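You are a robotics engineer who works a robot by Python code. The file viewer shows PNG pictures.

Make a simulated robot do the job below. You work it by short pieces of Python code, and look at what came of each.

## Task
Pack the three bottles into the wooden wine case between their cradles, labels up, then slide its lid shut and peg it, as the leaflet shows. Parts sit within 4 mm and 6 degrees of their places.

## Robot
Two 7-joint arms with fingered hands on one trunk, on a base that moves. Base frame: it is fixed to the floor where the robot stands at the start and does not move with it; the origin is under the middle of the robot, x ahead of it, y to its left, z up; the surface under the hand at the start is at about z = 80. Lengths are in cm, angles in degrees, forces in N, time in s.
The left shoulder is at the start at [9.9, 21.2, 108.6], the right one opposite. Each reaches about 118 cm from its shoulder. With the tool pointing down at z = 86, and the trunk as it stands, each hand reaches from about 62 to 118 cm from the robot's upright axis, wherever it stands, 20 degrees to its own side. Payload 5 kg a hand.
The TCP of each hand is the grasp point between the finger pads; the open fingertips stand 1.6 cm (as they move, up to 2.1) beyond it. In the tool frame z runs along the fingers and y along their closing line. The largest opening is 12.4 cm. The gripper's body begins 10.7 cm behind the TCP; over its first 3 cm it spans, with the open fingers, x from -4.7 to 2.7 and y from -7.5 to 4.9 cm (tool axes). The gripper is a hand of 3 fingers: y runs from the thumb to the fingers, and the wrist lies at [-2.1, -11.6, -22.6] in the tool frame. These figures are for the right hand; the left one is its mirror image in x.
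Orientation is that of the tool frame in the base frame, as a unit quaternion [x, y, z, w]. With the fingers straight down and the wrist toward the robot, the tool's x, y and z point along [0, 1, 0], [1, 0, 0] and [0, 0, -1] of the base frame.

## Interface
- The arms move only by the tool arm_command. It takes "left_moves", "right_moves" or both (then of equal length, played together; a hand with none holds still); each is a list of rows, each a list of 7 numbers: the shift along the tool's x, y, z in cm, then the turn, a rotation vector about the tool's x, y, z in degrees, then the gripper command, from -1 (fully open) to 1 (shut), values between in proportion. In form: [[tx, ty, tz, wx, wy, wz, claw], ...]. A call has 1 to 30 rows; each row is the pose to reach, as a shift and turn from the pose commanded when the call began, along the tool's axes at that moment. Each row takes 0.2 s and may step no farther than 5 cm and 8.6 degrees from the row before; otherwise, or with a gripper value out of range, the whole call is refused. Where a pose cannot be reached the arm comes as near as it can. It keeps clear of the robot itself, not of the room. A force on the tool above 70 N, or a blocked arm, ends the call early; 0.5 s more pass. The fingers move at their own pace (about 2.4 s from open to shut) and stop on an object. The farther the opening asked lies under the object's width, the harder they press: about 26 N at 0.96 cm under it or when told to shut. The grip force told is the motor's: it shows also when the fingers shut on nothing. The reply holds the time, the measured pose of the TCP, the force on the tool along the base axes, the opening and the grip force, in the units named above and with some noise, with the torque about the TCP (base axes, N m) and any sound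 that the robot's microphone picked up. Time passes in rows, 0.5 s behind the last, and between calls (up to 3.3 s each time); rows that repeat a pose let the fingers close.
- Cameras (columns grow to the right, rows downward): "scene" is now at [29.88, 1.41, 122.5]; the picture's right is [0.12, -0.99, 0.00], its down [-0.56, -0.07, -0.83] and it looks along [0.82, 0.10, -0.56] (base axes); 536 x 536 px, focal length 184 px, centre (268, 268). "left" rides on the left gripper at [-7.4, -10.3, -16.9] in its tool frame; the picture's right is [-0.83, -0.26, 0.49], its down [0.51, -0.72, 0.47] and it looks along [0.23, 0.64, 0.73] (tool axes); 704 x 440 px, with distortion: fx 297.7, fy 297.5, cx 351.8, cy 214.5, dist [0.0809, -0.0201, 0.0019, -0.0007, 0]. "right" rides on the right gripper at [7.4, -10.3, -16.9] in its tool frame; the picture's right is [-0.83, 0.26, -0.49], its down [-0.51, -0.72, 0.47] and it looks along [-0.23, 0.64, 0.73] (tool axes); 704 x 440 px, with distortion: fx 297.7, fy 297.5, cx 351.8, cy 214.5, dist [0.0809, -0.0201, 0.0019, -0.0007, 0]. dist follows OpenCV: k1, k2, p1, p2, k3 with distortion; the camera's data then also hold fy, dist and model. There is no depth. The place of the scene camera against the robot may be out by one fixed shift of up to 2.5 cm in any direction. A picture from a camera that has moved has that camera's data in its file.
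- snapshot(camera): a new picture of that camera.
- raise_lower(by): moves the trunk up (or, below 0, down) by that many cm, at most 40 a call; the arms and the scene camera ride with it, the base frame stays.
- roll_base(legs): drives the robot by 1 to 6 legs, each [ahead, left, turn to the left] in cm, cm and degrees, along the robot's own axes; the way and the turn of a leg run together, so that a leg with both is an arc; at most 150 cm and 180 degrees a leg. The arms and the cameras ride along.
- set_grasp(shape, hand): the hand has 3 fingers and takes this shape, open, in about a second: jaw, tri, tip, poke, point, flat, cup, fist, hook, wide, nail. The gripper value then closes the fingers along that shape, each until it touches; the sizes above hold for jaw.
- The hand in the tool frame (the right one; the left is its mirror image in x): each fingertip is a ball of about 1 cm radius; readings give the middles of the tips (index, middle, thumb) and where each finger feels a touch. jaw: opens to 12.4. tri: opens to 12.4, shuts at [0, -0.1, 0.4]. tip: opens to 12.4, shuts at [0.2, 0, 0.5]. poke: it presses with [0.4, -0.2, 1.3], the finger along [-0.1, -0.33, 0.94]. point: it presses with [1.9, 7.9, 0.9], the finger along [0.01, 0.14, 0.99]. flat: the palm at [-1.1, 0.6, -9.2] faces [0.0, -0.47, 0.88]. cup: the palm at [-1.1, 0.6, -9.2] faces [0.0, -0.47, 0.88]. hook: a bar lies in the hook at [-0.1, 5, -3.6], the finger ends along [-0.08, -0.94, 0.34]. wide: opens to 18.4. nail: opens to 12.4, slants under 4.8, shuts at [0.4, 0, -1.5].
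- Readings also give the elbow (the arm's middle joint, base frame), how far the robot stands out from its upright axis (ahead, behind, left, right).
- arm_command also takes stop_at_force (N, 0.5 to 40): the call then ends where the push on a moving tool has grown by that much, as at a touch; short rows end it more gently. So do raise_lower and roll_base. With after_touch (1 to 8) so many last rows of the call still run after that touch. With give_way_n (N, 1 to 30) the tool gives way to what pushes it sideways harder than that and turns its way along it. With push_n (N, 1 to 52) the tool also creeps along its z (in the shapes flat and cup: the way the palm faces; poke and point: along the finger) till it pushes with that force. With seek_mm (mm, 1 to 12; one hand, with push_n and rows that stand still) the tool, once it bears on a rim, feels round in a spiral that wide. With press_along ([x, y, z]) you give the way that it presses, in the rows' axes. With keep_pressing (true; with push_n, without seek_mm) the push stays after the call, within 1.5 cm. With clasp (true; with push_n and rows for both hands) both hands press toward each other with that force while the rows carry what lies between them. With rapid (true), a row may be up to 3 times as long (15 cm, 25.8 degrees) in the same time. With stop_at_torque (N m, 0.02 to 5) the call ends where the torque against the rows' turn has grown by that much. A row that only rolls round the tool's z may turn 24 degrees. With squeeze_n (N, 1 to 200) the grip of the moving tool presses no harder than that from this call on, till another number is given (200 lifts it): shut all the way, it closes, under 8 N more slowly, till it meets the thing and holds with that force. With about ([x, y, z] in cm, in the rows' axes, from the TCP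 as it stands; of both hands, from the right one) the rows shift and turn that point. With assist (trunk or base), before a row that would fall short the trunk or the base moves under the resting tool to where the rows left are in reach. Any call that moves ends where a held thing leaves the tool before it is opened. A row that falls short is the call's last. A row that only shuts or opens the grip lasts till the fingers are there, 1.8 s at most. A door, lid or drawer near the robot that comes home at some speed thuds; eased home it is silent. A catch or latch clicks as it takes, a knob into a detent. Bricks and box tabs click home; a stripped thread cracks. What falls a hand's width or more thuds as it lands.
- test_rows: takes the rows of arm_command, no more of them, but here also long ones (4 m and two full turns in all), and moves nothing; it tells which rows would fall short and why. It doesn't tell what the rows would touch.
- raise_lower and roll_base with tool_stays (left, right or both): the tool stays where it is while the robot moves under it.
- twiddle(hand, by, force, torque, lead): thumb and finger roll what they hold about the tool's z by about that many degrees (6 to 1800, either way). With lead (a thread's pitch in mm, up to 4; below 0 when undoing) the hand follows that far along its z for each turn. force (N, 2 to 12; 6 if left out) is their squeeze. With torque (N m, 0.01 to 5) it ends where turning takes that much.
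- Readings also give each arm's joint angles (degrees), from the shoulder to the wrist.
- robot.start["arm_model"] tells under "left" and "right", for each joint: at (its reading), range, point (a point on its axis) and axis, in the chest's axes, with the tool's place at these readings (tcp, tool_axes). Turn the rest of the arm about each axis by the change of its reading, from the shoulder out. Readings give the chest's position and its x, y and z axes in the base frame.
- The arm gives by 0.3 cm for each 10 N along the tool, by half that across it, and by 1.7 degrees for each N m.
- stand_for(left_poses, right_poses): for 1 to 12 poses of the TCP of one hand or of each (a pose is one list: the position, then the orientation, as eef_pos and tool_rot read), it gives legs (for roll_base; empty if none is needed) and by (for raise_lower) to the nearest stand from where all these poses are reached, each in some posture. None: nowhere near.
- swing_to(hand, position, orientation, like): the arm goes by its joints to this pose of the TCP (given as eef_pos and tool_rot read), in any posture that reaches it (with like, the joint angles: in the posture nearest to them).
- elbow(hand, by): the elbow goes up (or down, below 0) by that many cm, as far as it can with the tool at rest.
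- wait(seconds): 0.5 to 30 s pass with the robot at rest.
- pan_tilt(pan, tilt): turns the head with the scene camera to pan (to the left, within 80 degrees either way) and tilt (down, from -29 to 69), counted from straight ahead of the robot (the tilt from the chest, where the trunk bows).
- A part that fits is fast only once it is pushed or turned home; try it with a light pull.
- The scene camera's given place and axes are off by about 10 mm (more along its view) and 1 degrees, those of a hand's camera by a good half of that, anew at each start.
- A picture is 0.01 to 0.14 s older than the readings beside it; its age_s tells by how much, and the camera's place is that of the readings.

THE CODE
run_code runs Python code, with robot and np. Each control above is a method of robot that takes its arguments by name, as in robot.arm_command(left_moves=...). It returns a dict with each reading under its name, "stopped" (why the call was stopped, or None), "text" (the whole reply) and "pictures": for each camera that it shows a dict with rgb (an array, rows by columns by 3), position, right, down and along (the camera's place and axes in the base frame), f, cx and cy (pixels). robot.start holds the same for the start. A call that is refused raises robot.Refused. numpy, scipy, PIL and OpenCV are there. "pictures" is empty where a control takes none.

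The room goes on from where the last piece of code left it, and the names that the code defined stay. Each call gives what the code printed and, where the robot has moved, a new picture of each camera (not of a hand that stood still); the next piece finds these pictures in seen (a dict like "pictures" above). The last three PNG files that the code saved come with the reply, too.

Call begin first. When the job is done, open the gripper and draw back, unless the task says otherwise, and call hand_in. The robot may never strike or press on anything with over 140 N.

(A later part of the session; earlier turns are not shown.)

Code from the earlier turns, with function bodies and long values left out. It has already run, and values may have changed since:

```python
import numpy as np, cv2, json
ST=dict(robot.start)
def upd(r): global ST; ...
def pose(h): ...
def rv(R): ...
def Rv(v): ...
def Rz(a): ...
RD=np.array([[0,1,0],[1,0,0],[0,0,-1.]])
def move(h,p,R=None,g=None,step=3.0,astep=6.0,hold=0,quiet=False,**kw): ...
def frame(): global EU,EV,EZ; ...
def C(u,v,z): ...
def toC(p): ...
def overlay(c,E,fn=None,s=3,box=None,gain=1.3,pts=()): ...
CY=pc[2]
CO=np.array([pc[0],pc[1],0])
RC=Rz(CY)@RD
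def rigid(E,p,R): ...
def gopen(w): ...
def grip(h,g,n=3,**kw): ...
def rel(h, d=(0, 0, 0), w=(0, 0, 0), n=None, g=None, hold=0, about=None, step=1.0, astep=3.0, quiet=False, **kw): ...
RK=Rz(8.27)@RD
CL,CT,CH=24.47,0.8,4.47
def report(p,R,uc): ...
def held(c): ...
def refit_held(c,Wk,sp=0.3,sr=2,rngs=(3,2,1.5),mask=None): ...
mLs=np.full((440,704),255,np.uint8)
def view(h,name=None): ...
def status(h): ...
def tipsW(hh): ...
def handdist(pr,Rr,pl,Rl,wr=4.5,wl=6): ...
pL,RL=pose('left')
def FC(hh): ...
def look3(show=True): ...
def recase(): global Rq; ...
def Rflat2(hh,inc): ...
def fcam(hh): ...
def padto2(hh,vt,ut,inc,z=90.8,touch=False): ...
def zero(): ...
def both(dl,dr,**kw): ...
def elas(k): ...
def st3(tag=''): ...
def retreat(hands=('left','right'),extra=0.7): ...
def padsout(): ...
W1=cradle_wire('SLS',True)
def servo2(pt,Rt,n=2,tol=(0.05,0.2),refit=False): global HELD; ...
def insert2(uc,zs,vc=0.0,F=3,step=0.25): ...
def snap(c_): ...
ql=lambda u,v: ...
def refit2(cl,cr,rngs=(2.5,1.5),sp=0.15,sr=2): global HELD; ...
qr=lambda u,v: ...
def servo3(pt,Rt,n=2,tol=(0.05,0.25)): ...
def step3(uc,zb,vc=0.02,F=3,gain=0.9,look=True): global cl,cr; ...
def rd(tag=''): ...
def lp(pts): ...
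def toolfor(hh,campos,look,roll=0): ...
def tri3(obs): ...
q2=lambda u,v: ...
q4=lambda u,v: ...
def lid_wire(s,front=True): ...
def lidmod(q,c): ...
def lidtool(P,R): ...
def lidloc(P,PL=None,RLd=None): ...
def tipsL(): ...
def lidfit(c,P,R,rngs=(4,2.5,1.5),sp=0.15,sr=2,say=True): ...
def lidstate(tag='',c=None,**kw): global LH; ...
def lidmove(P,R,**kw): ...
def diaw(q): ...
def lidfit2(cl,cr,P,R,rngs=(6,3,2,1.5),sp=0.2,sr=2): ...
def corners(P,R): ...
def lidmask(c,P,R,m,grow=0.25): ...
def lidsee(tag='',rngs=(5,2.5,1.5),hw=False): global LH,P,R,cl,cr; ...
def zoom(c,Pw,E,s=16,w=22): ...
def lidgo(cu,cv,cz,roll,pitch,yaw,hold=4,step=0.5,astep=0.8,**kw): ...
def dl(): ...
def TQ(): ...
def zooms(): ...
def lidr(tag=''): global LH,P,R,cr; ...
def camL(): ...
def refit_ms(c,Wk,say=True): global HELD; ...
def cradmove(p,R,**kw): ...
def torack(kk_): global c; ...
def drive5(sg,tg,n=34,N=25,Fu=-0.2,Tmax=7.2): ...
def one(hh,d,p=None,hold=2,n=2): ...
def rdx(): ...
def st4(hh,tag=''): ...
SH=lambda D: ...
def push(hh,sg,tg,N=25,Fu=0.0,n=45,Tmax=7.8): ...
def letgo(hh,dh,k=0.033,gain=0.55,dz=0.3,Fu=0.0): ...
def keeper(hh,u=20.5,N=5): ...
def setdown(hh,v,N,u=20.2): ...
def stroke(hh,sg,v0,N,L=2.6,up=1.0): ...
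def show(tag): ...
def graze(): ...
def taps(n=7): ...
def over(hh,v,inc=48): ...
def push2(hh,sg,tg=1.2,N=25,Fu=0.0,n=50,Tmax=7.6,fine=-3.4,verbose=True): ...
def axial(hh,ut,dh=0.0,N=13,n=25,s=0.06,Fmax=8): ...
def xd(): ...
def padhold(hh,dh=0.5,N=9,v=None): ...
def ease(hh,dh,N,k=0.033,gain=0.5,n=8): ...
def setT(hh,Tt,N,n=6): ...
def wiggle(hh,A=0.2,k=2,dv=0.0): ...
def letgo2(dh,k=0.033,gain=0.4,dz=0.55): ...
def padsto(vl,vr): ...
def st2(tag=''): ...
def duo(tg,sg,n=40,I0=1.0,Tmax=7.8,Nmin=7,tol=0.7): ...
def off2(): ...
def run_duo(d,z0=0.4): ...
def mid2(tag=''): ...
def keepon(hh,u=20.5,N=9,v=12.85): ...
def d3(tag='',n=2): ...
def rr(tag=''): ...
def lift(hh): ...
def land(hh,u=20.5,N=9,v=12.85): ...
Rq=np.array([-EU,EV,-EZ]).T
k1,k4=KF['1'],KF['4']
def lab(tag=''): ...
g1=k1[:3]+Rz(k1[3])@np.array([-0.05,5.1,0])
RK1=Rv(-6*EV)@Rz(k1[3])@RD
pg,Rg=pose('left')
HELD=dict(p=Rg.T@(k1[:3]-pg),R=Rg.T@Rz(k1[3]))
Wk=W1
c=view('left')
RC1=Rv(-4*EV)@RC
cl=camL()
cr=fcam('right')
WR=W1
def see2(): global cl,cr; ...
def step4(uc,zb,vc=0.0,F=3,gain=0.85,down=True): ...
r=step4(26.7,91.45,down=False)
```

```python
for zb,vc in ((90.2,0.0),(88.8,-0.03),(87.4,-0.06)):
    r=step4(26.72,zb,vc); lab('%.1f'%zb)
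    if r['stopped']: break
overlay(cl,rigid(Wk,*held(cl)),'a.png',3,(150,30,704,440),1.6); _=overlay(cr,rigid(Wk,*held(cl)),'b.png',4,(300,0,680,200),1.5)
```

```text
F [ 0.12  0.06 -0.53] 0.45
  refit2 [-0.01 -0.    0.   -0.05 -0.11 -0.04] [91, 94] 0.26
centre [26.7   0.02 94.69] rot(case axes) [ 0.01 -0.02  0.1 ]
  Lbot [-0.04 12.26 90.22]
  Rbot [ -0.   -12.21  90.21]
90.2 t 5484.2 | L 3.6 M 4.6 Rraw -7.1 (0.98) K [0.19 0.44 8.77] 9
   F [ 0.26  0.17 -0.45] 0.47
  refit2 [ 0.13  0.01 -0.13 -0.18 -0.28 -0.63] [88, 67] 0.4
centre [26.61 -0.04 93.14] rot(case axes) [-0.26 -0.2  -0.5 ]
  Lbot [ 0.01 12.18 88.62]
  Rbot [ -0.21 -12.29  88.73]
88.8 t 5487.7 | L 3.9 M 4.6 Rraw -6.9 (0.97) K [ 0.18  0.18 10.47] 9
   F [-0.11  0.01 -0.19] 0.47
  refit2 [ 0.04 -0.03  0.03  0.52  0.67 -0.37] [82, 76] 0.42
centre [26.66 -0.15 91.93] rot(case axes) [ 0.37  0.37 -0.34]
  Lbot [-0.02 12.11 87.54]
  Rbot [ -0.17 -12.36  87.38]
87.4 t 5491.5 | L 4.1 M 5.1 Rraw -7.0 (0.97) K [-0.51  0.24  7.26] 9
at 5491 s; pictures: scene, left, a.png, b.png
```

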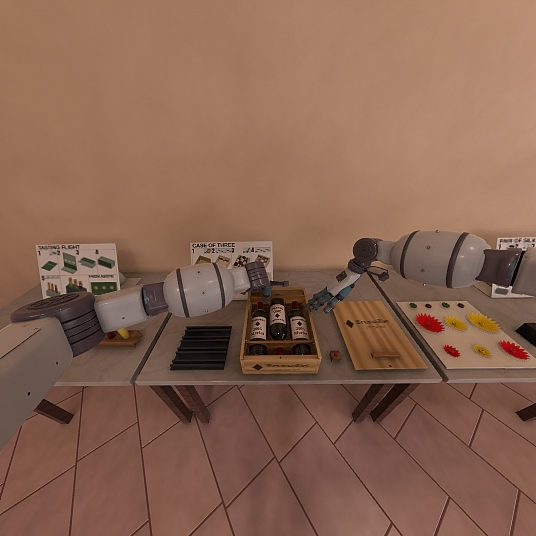

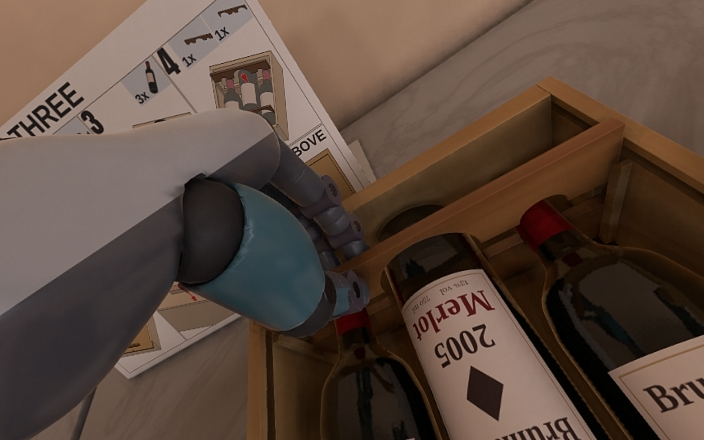

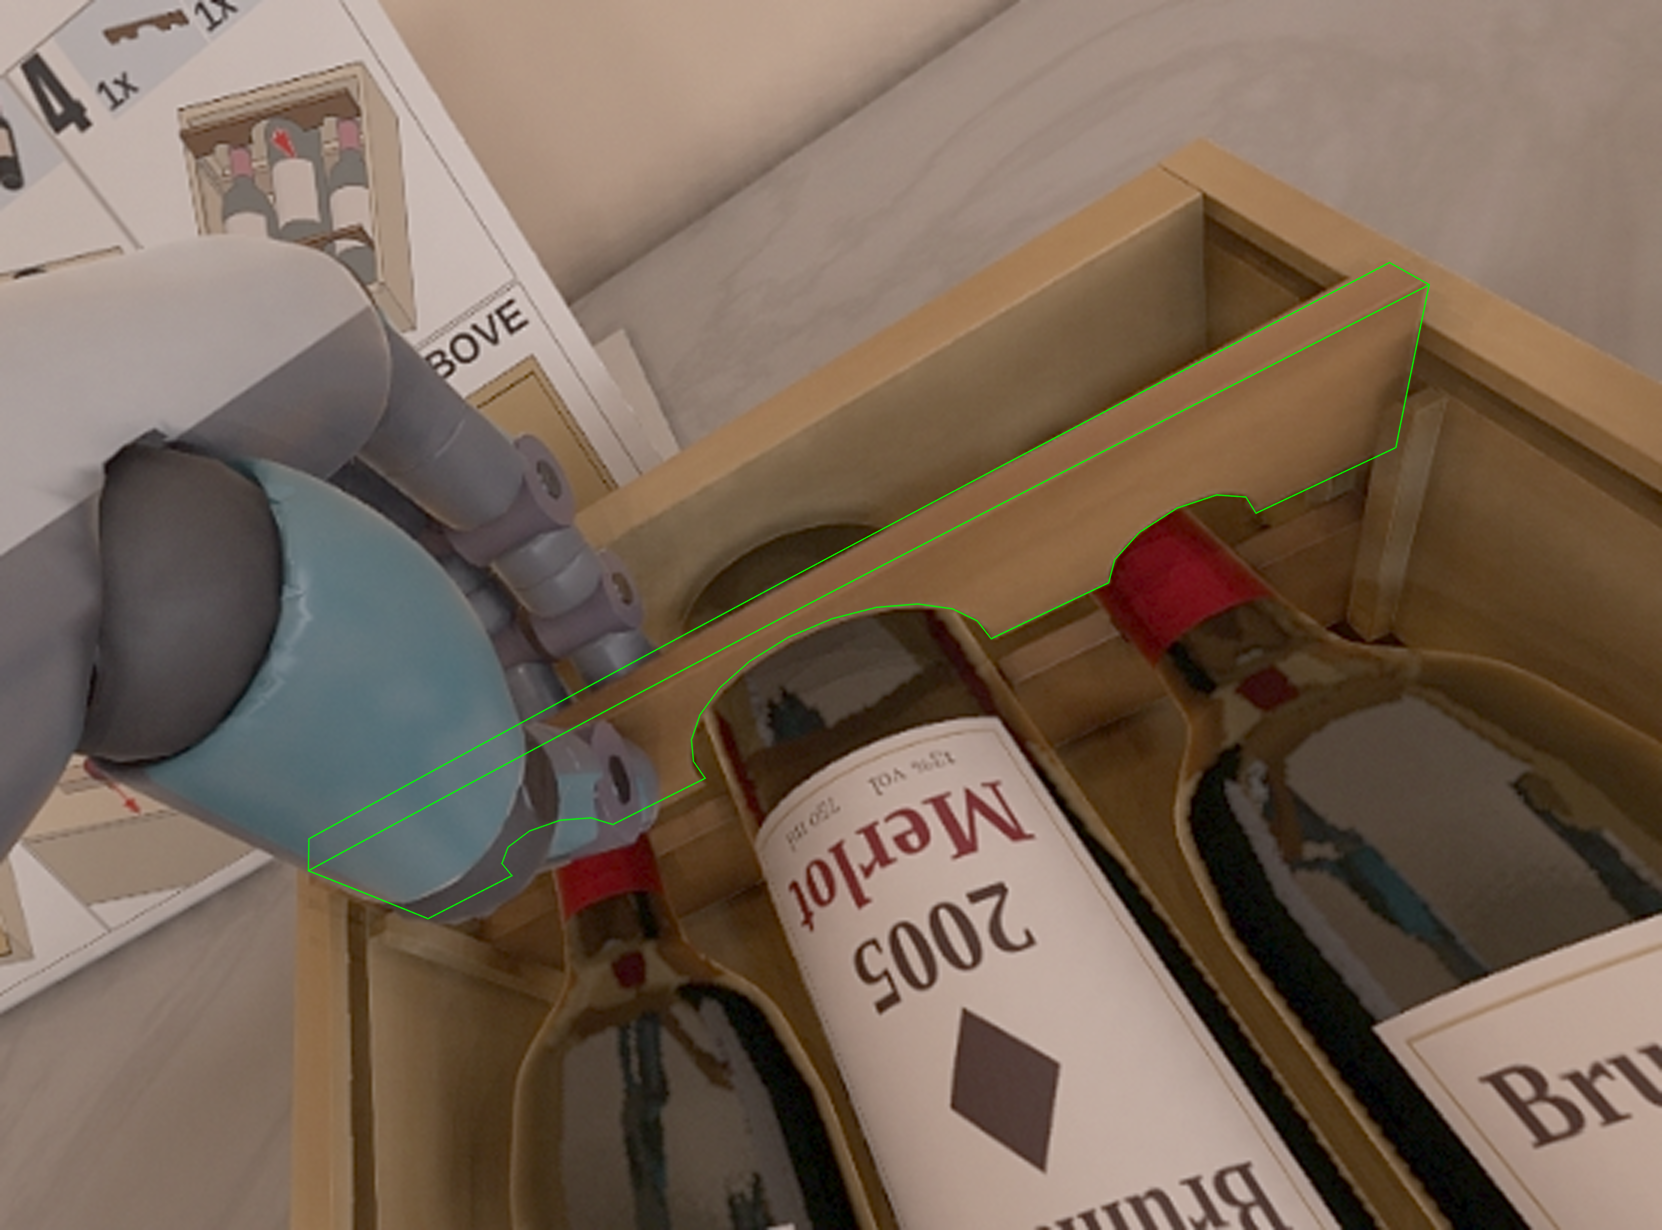

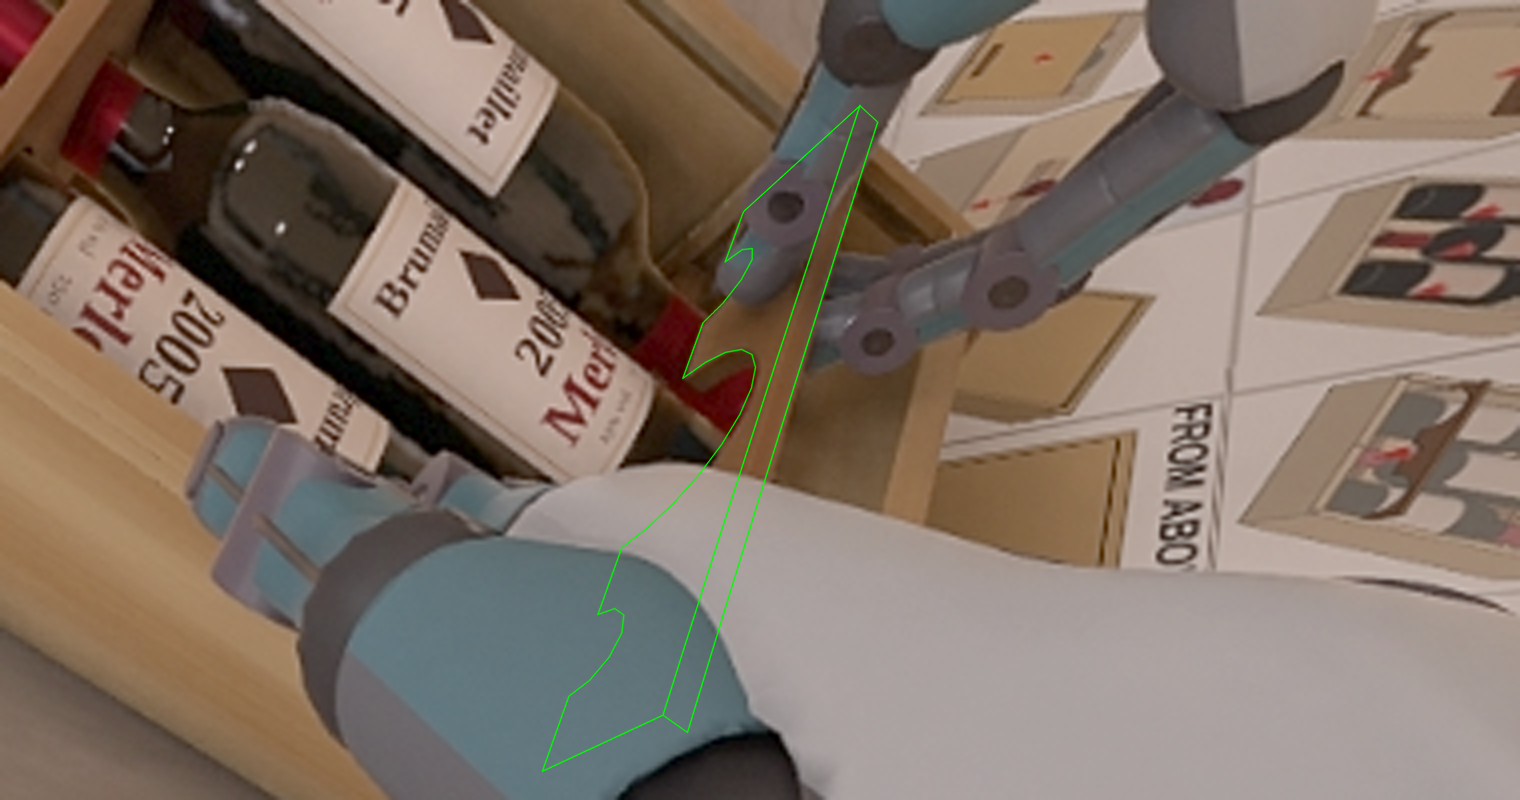

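```python
for dz in (1.0,0.75):
    r=rel('left',-dz*EZ,step=0.25,hold=4,stop_at_force=3,quiet=True)
    if r['stopped']: print('STOP'); upd(robot.wait(seconds=0.5))
    F=FC('left'); print(F,ST['left_opening'],toC(pose('left')[0]),r.get('left_touch')); lab('down')
    cl=camL(); HELD=refit_held(cl,Wk,mask=mLs,sp=0.1,sr=1,rngs=(2.5,1.5)); report(*held(cl),26.7)
    if r['stopped']: break
    if abs(F[0])>0.7 or abs(F[1])>0.7: rel('left',0.04*np.clip(F[0],-2,2)*EU+0.04*np.clip(F[1],-2,2)*EV,hold=2,quiet=True)
if not r['stopped']:
    for i in range(9):
        r=rel('left',[0,0,-0.12],n=1,hold=4,quiet=True); F=FC('left'); print(pose('left')[0][2],F)
        if F[2]>1.0: break
lab('seat'); cl=camL(); HELD=refit_held(cl,Wk,mask=mLs,sp=0.1,sr=1,rngs=(2.5,1.5)); report(*held(cl),26.7); print(r.get('left_touch'))
_=overlay(cl,rigid(Wk,*held(cl)),'a.png',3,(150,30,704,440),1.6)
```

```text
[ 0.01 -0.11 -0.3 ] 0.47 [26.67  4.78 90.21] [[-1.25, 0.4, 0.38], [1.18, 0.39, 0.34], [0.06, -0.41, 0.41]]
down t 5493.6 | L 4.4 M 4.9 Rraw -6.9 (0.97) K [-0.42 -0.74  9.66] 9
held refit [-0.2   0.05  0.04 -0.49 -0.46  0.45] 84 0.21
centre [26.61 -0.02 90.95] rot(case axes) [-0.17 -0.01  0.07]
  Lbot [-0.11 12.2  86.45]
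  Rbot [ -0.08 -12.27  86.52]
[ 0.15 -0.29 -0.5 ] 0.47 [26.44  4.83 89.49] [[-1.16, 0.42, 0.4], [1.23, 0.48, 0.34], [0.09, -0.43, 0.39]]
down t 5495.3 | L 4.4 M 4.7 Rraw -7.0 (0.97) K [-0.09 -0.54  9.01] 9
held refit [-0.02 -0.    0.03  0.23 -0.07  0.17] 81 0.18
centre [26.44 -0.01 90.22] rot(case axes) [ 0.03 -0.15  0.28]
  Lbot [-0.31 12.22 85.75]
  Rbot [ -0.19 -12.25  85.74]
89.5 [-0.   -0.17 -0.39]
89.3 [ 0.13 -0.13 -0.55]
89.02 [-0.09  0.27 -0.25]
88.96 [ 0.27  0.24 -0.52]
88.93 [ 0.18 -0.08  0.1 ]
88.94 [-0.14 -0.16  2.48]
seat t 5503.5 | L 3.8 M 4.8 Rraw -7.3 (0.97) K [0.06 0.14 9.61] 9
held refit [-0.03 -0.01 -0.02  0.21  0.04 -0.3 ] 78 0.16
centre [26.5  -0.04 89.62] rot(case axes) [ 0.22 -0.11  0.08]
  Lbot [-0.21 12.22 85.2 ]
  Rbot [ -0.18 -12.25  85.1 ]
[[-1.18, 0.36, 0.33], [1.15, 0.48, 0.44], [0.11, -0.32, 0.37]]
at 5503 s; pictures: scene, left, a.png
```

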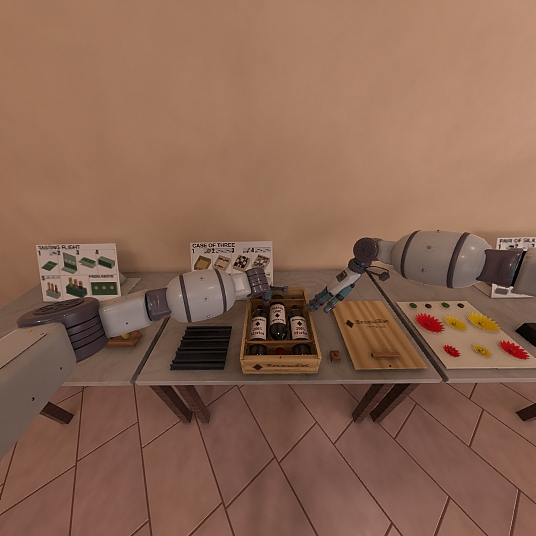

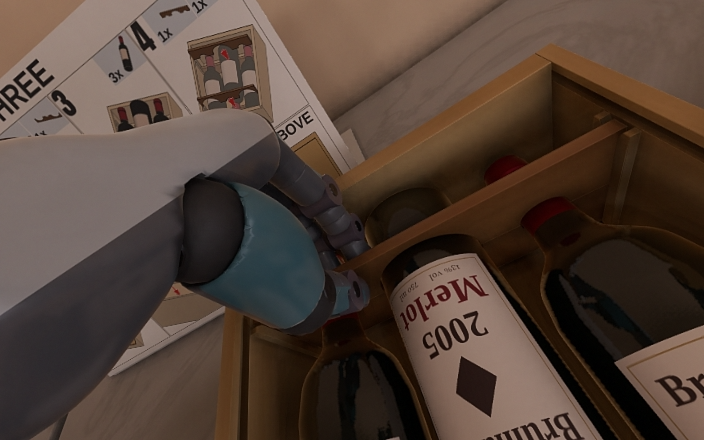

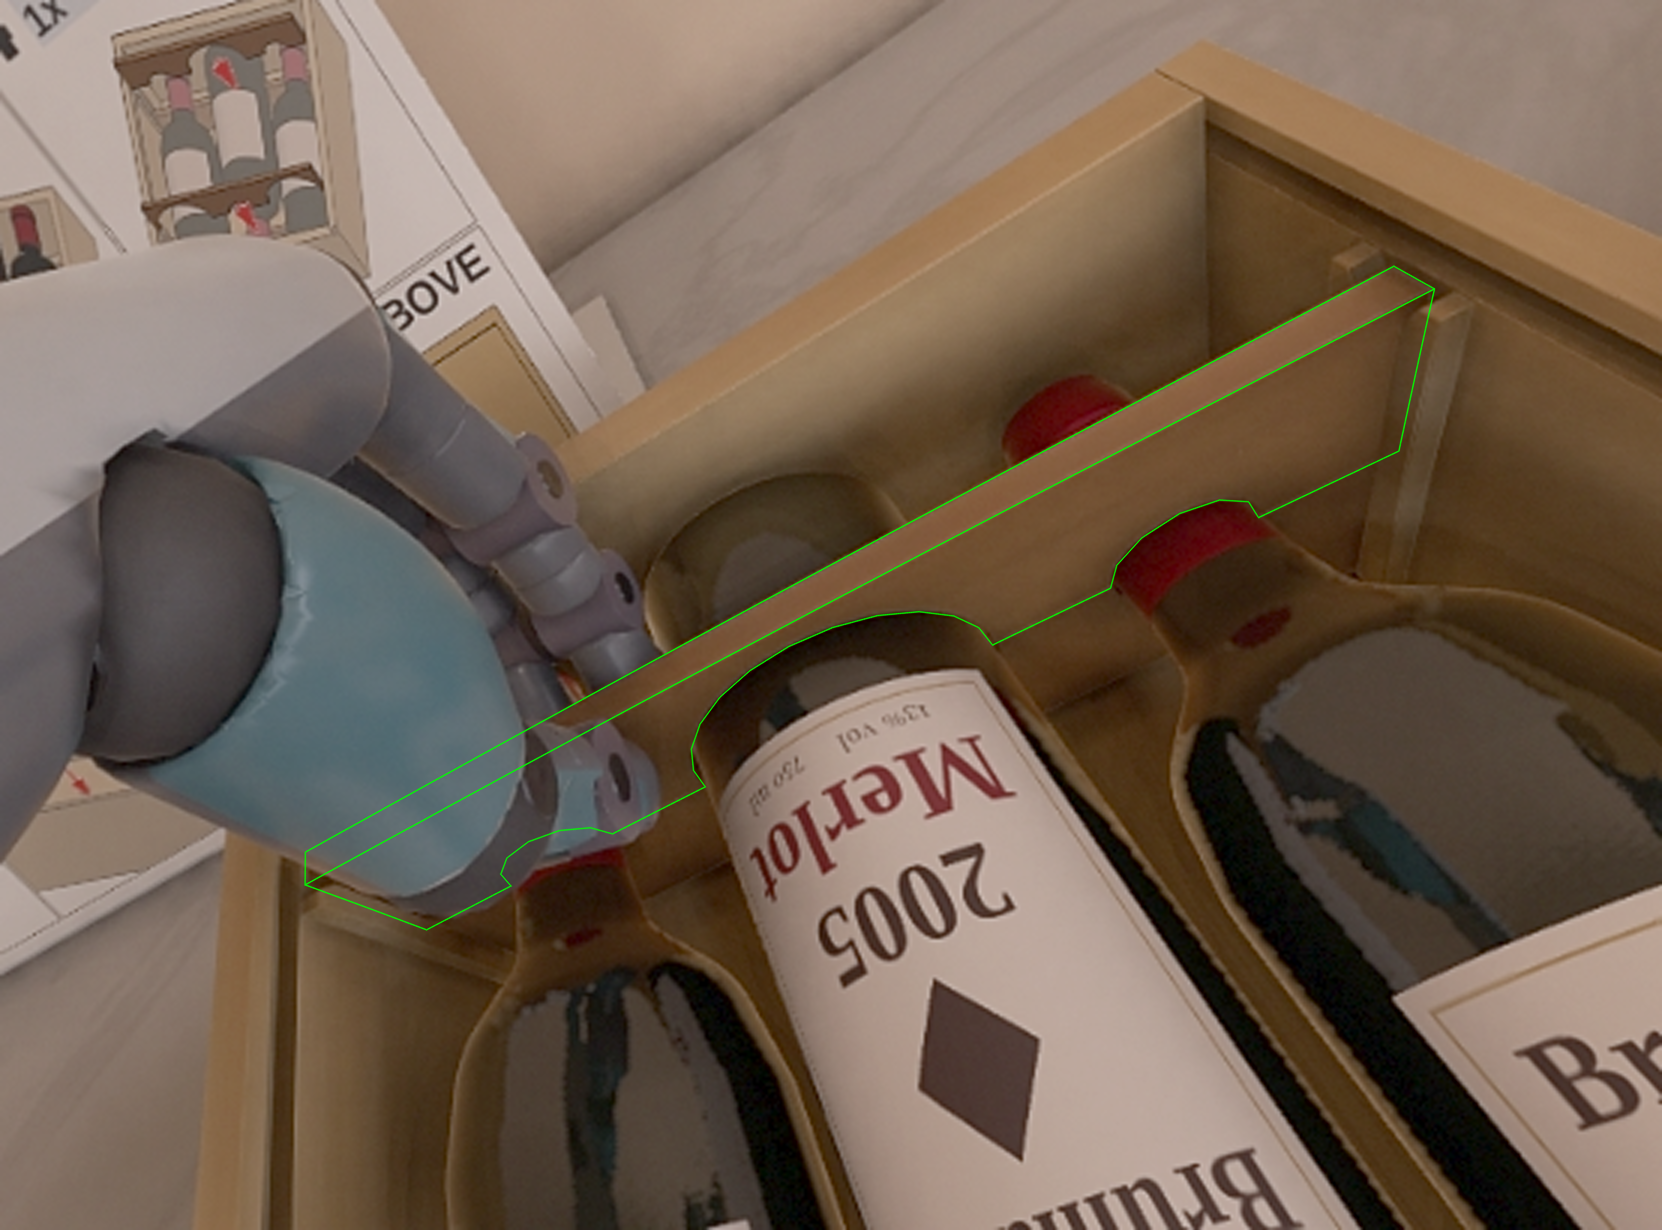

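```python
r=rel('left',0.2*EZ,n=1,hold=2,quiet=True)
r=rel('left',0.17*EU,n=1,hold=4,quiet=True); print(FC('left'))
for i in range(5):
    r=rel('left',[0,0,-0.1],n=1,hold=4,quiet=True); F=FC('left'); print(pose('left')[0][2],F)
    if F[2]>0.8: break
lab('seat'); cl=camL(); HELD=refit_held(cl,Wk,mask=mLs,sp=0.1,sr=1,rngs=(2.5,1.5)); report(*held(cl),26.7)
if toC(held(cl)[0])[2]<89.8:
    r=grip('left',gopen(1.3),4); print(r.get('left_touch')); lab('open')
    r=rel('left',[0,0,3],step=0.6,stop_at_force=4,quiet=True); print(r['stopped'])
    r=rel('left',[0,0,8],step=2.5,hold=3,quiet=True); lab('clear')
    cl=camL(); _=overlay(cl,rigid(W1,C(26.7,-0.03,89.58),Rz(CY)),'b.png',3,(150,30,704,440),1.6)
```

```text
[-1.86  0.26 -0.2 ]
88.9 [-1.61 -0.16  1.35]
seat t 5506.8 | L 4.1 M 4.9 Rraw -7.2 (0.98) K [0.3  0.14 9.19] 9
held refit [-0.01 -0.01 -0.01  0.06  0.24  0.22] 83 0.19
centre [26.65 -0.05 89.64] rot(case axes) [0.38 0.15 0.21]
  Lbot [-0.11 12.22 85.25]
  Rbot [ -0.02 -12.25  85.09]
[None, [1.19, 5.38, -1.94], None]
open t 5508.9 | L 3.7 M 4.5 Rraw -7.2 (0.97) K [-0.04  0.59  8.83] 9
None
clear t 5512.2 | L 4.0 M 4.7 Rraw -7.2 (0.97) K [-0.46  0.53  9.29] 9
at 5512 s; pictures: scene, left, b.png
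```

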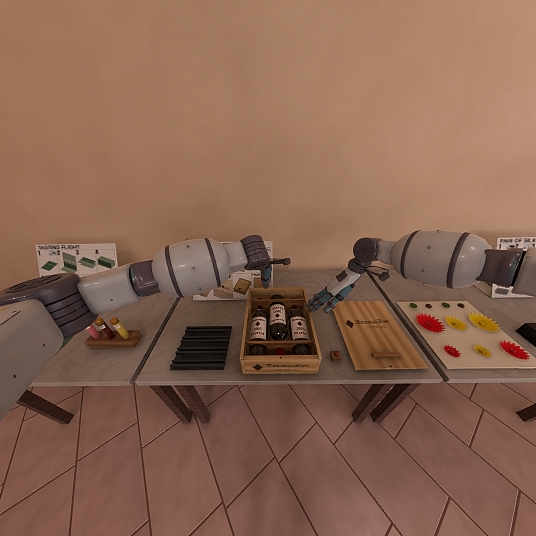

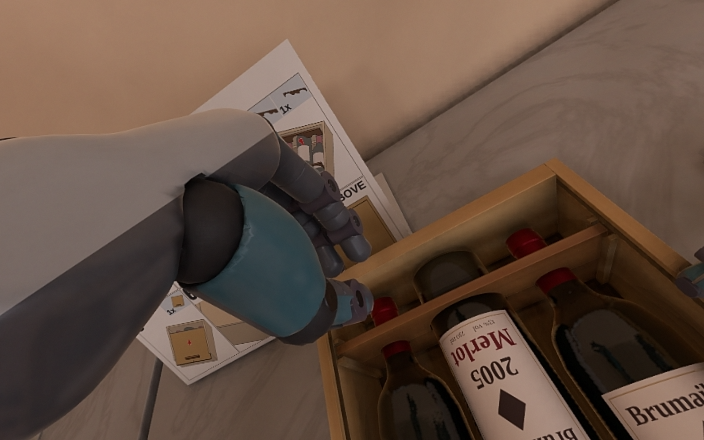

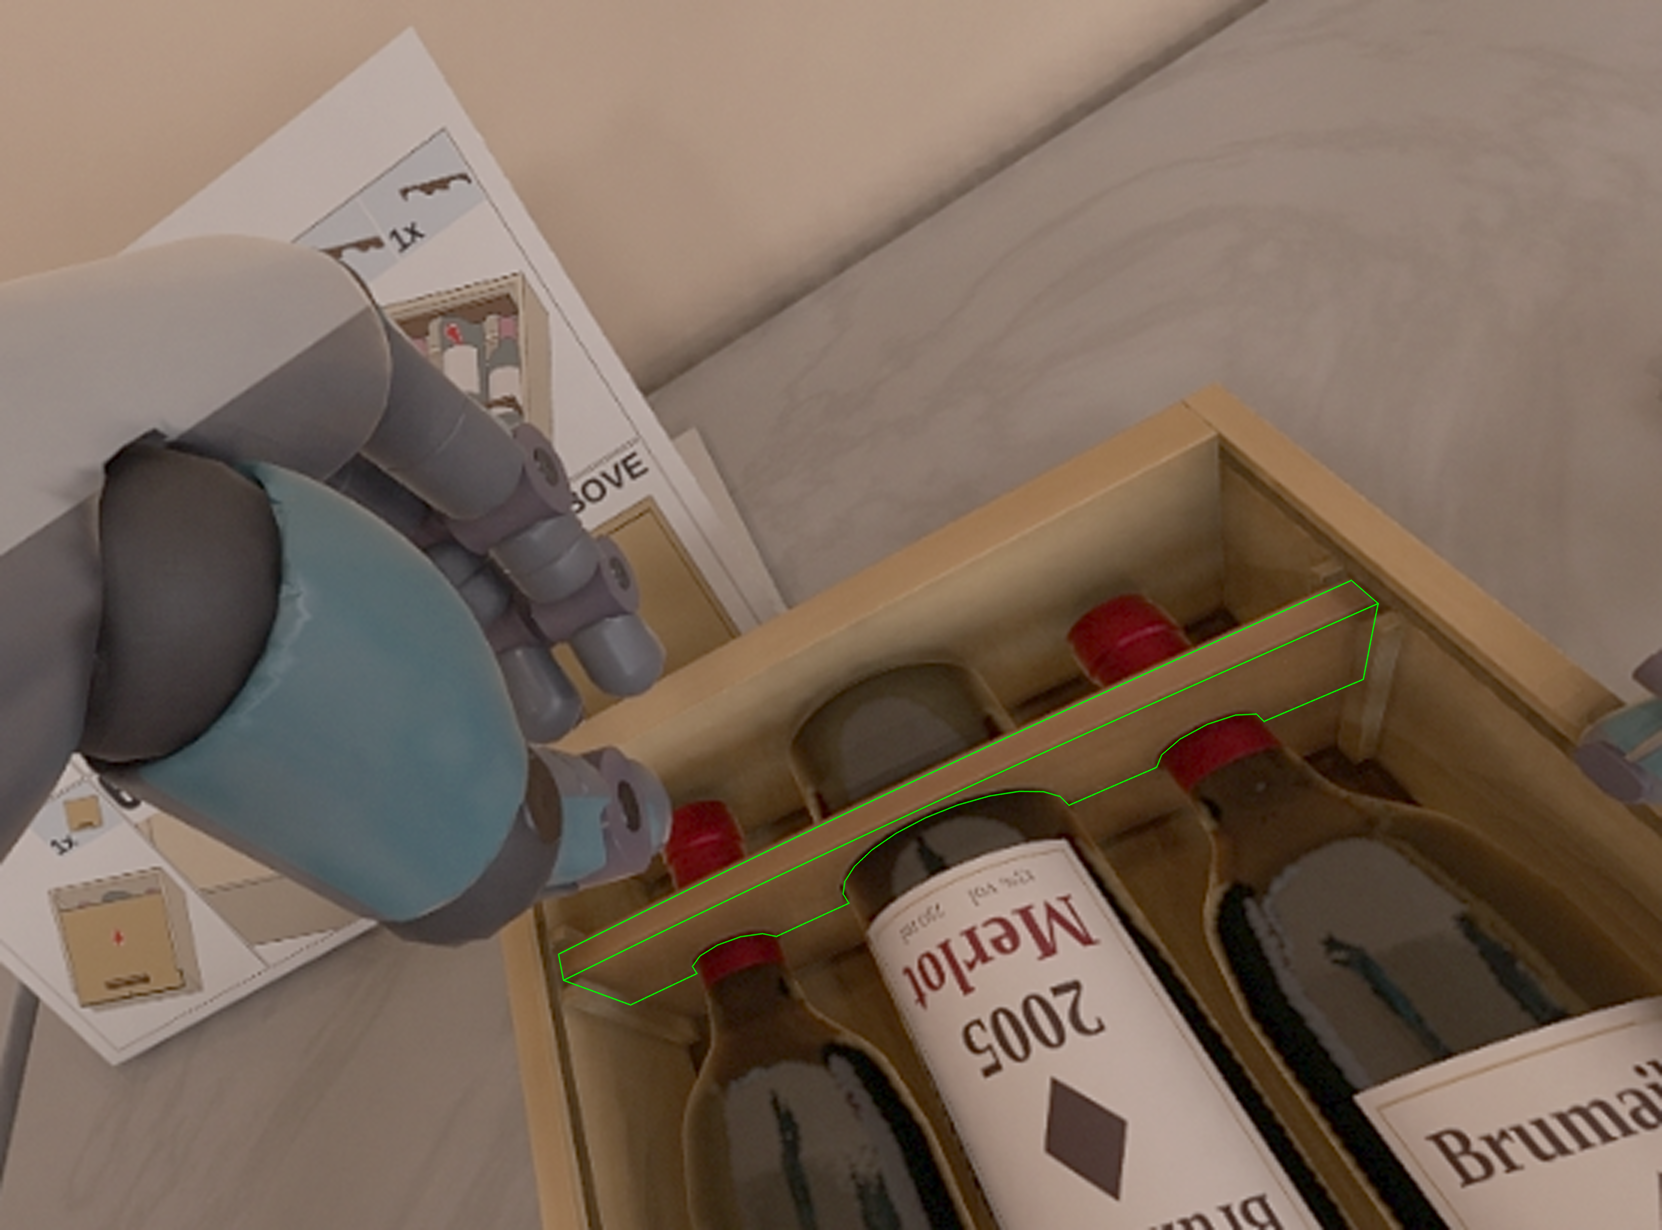

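```python
r=upd(robot.wait(seconds=3)); lab('wait')
lift('right'); lab('off')
move('left',C(20,20,106),RC,quiet=True)
move('left',pL,RL,g=gopen(8.4),hold=3,quiet=True); status('left')
move('right',C(20.3,-20,101),Rflat2('right',40),quiet=True)
move('right',C(20.3,-14,101),Rq,hold=3,quiet=True)
recase(); vs=look3(False); vs=look3(True); print(CO, CY)
```

```text
wait t 5515.2 | L 3.8 M 4.4 Rraw -7.4 (0.97) K [ 0.06 -0.23  9.57] 9
off t 5516.3 | L 2.6 M 4.1 Rraw -7.5 (0.97) K [-0.26 -0.24  0.06] 9
left q [89.6, 23.4, -74.1, 54.4, 111.9, -93.5, -54.0] elbow [44.78, 49.6, 125.41] arm clr (np.float64(16.91), 'leaf', 8)
5 173 med 0.41 [54.03 10.05  8.39]
2.5 155 med 0.26 [54.03 10.04  8.39]
1.5 166 med 0.24 [54.03 10.05  8.39]
dia R/L [3.1 3.6] 3 u 1.40 v_body 8.10 v_neck 7.82 roll 5.4 z 84.98 | psi 5.7
dia R/L [4.5 4.5] 2 u 31.48 v_body 0.06 v_neck 0.13 roll 2.8 z 85.03 | psi 1.9
dia R/L [-5.7 -6.1] 1 u 1.25 v_body -8.39 v_neck -8.16 roll -2.5 z 84.96 | psi 1.7
dia R/L [3.6 3.7] 3 u 1.40 v_body 8.11 v_neck 7.82 roll 5.5 z 84.98 | psi 5.6
dia R/L [4.8 4.5] 2 u 31.48 v_body 0.03 v_neck 0.15 roll 3.1 z 85.03 | psi 2.6
dia R/L [-5.2 -6. ] 1 u 1.25 v_body -8.40 v_neck -8.13 roll -2.4 z 84.96 | psi 2.1
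[54.03 10.05  0.  ] 8.39225532651332
at 5525 s; pictures: scene, right, left, a.png
```

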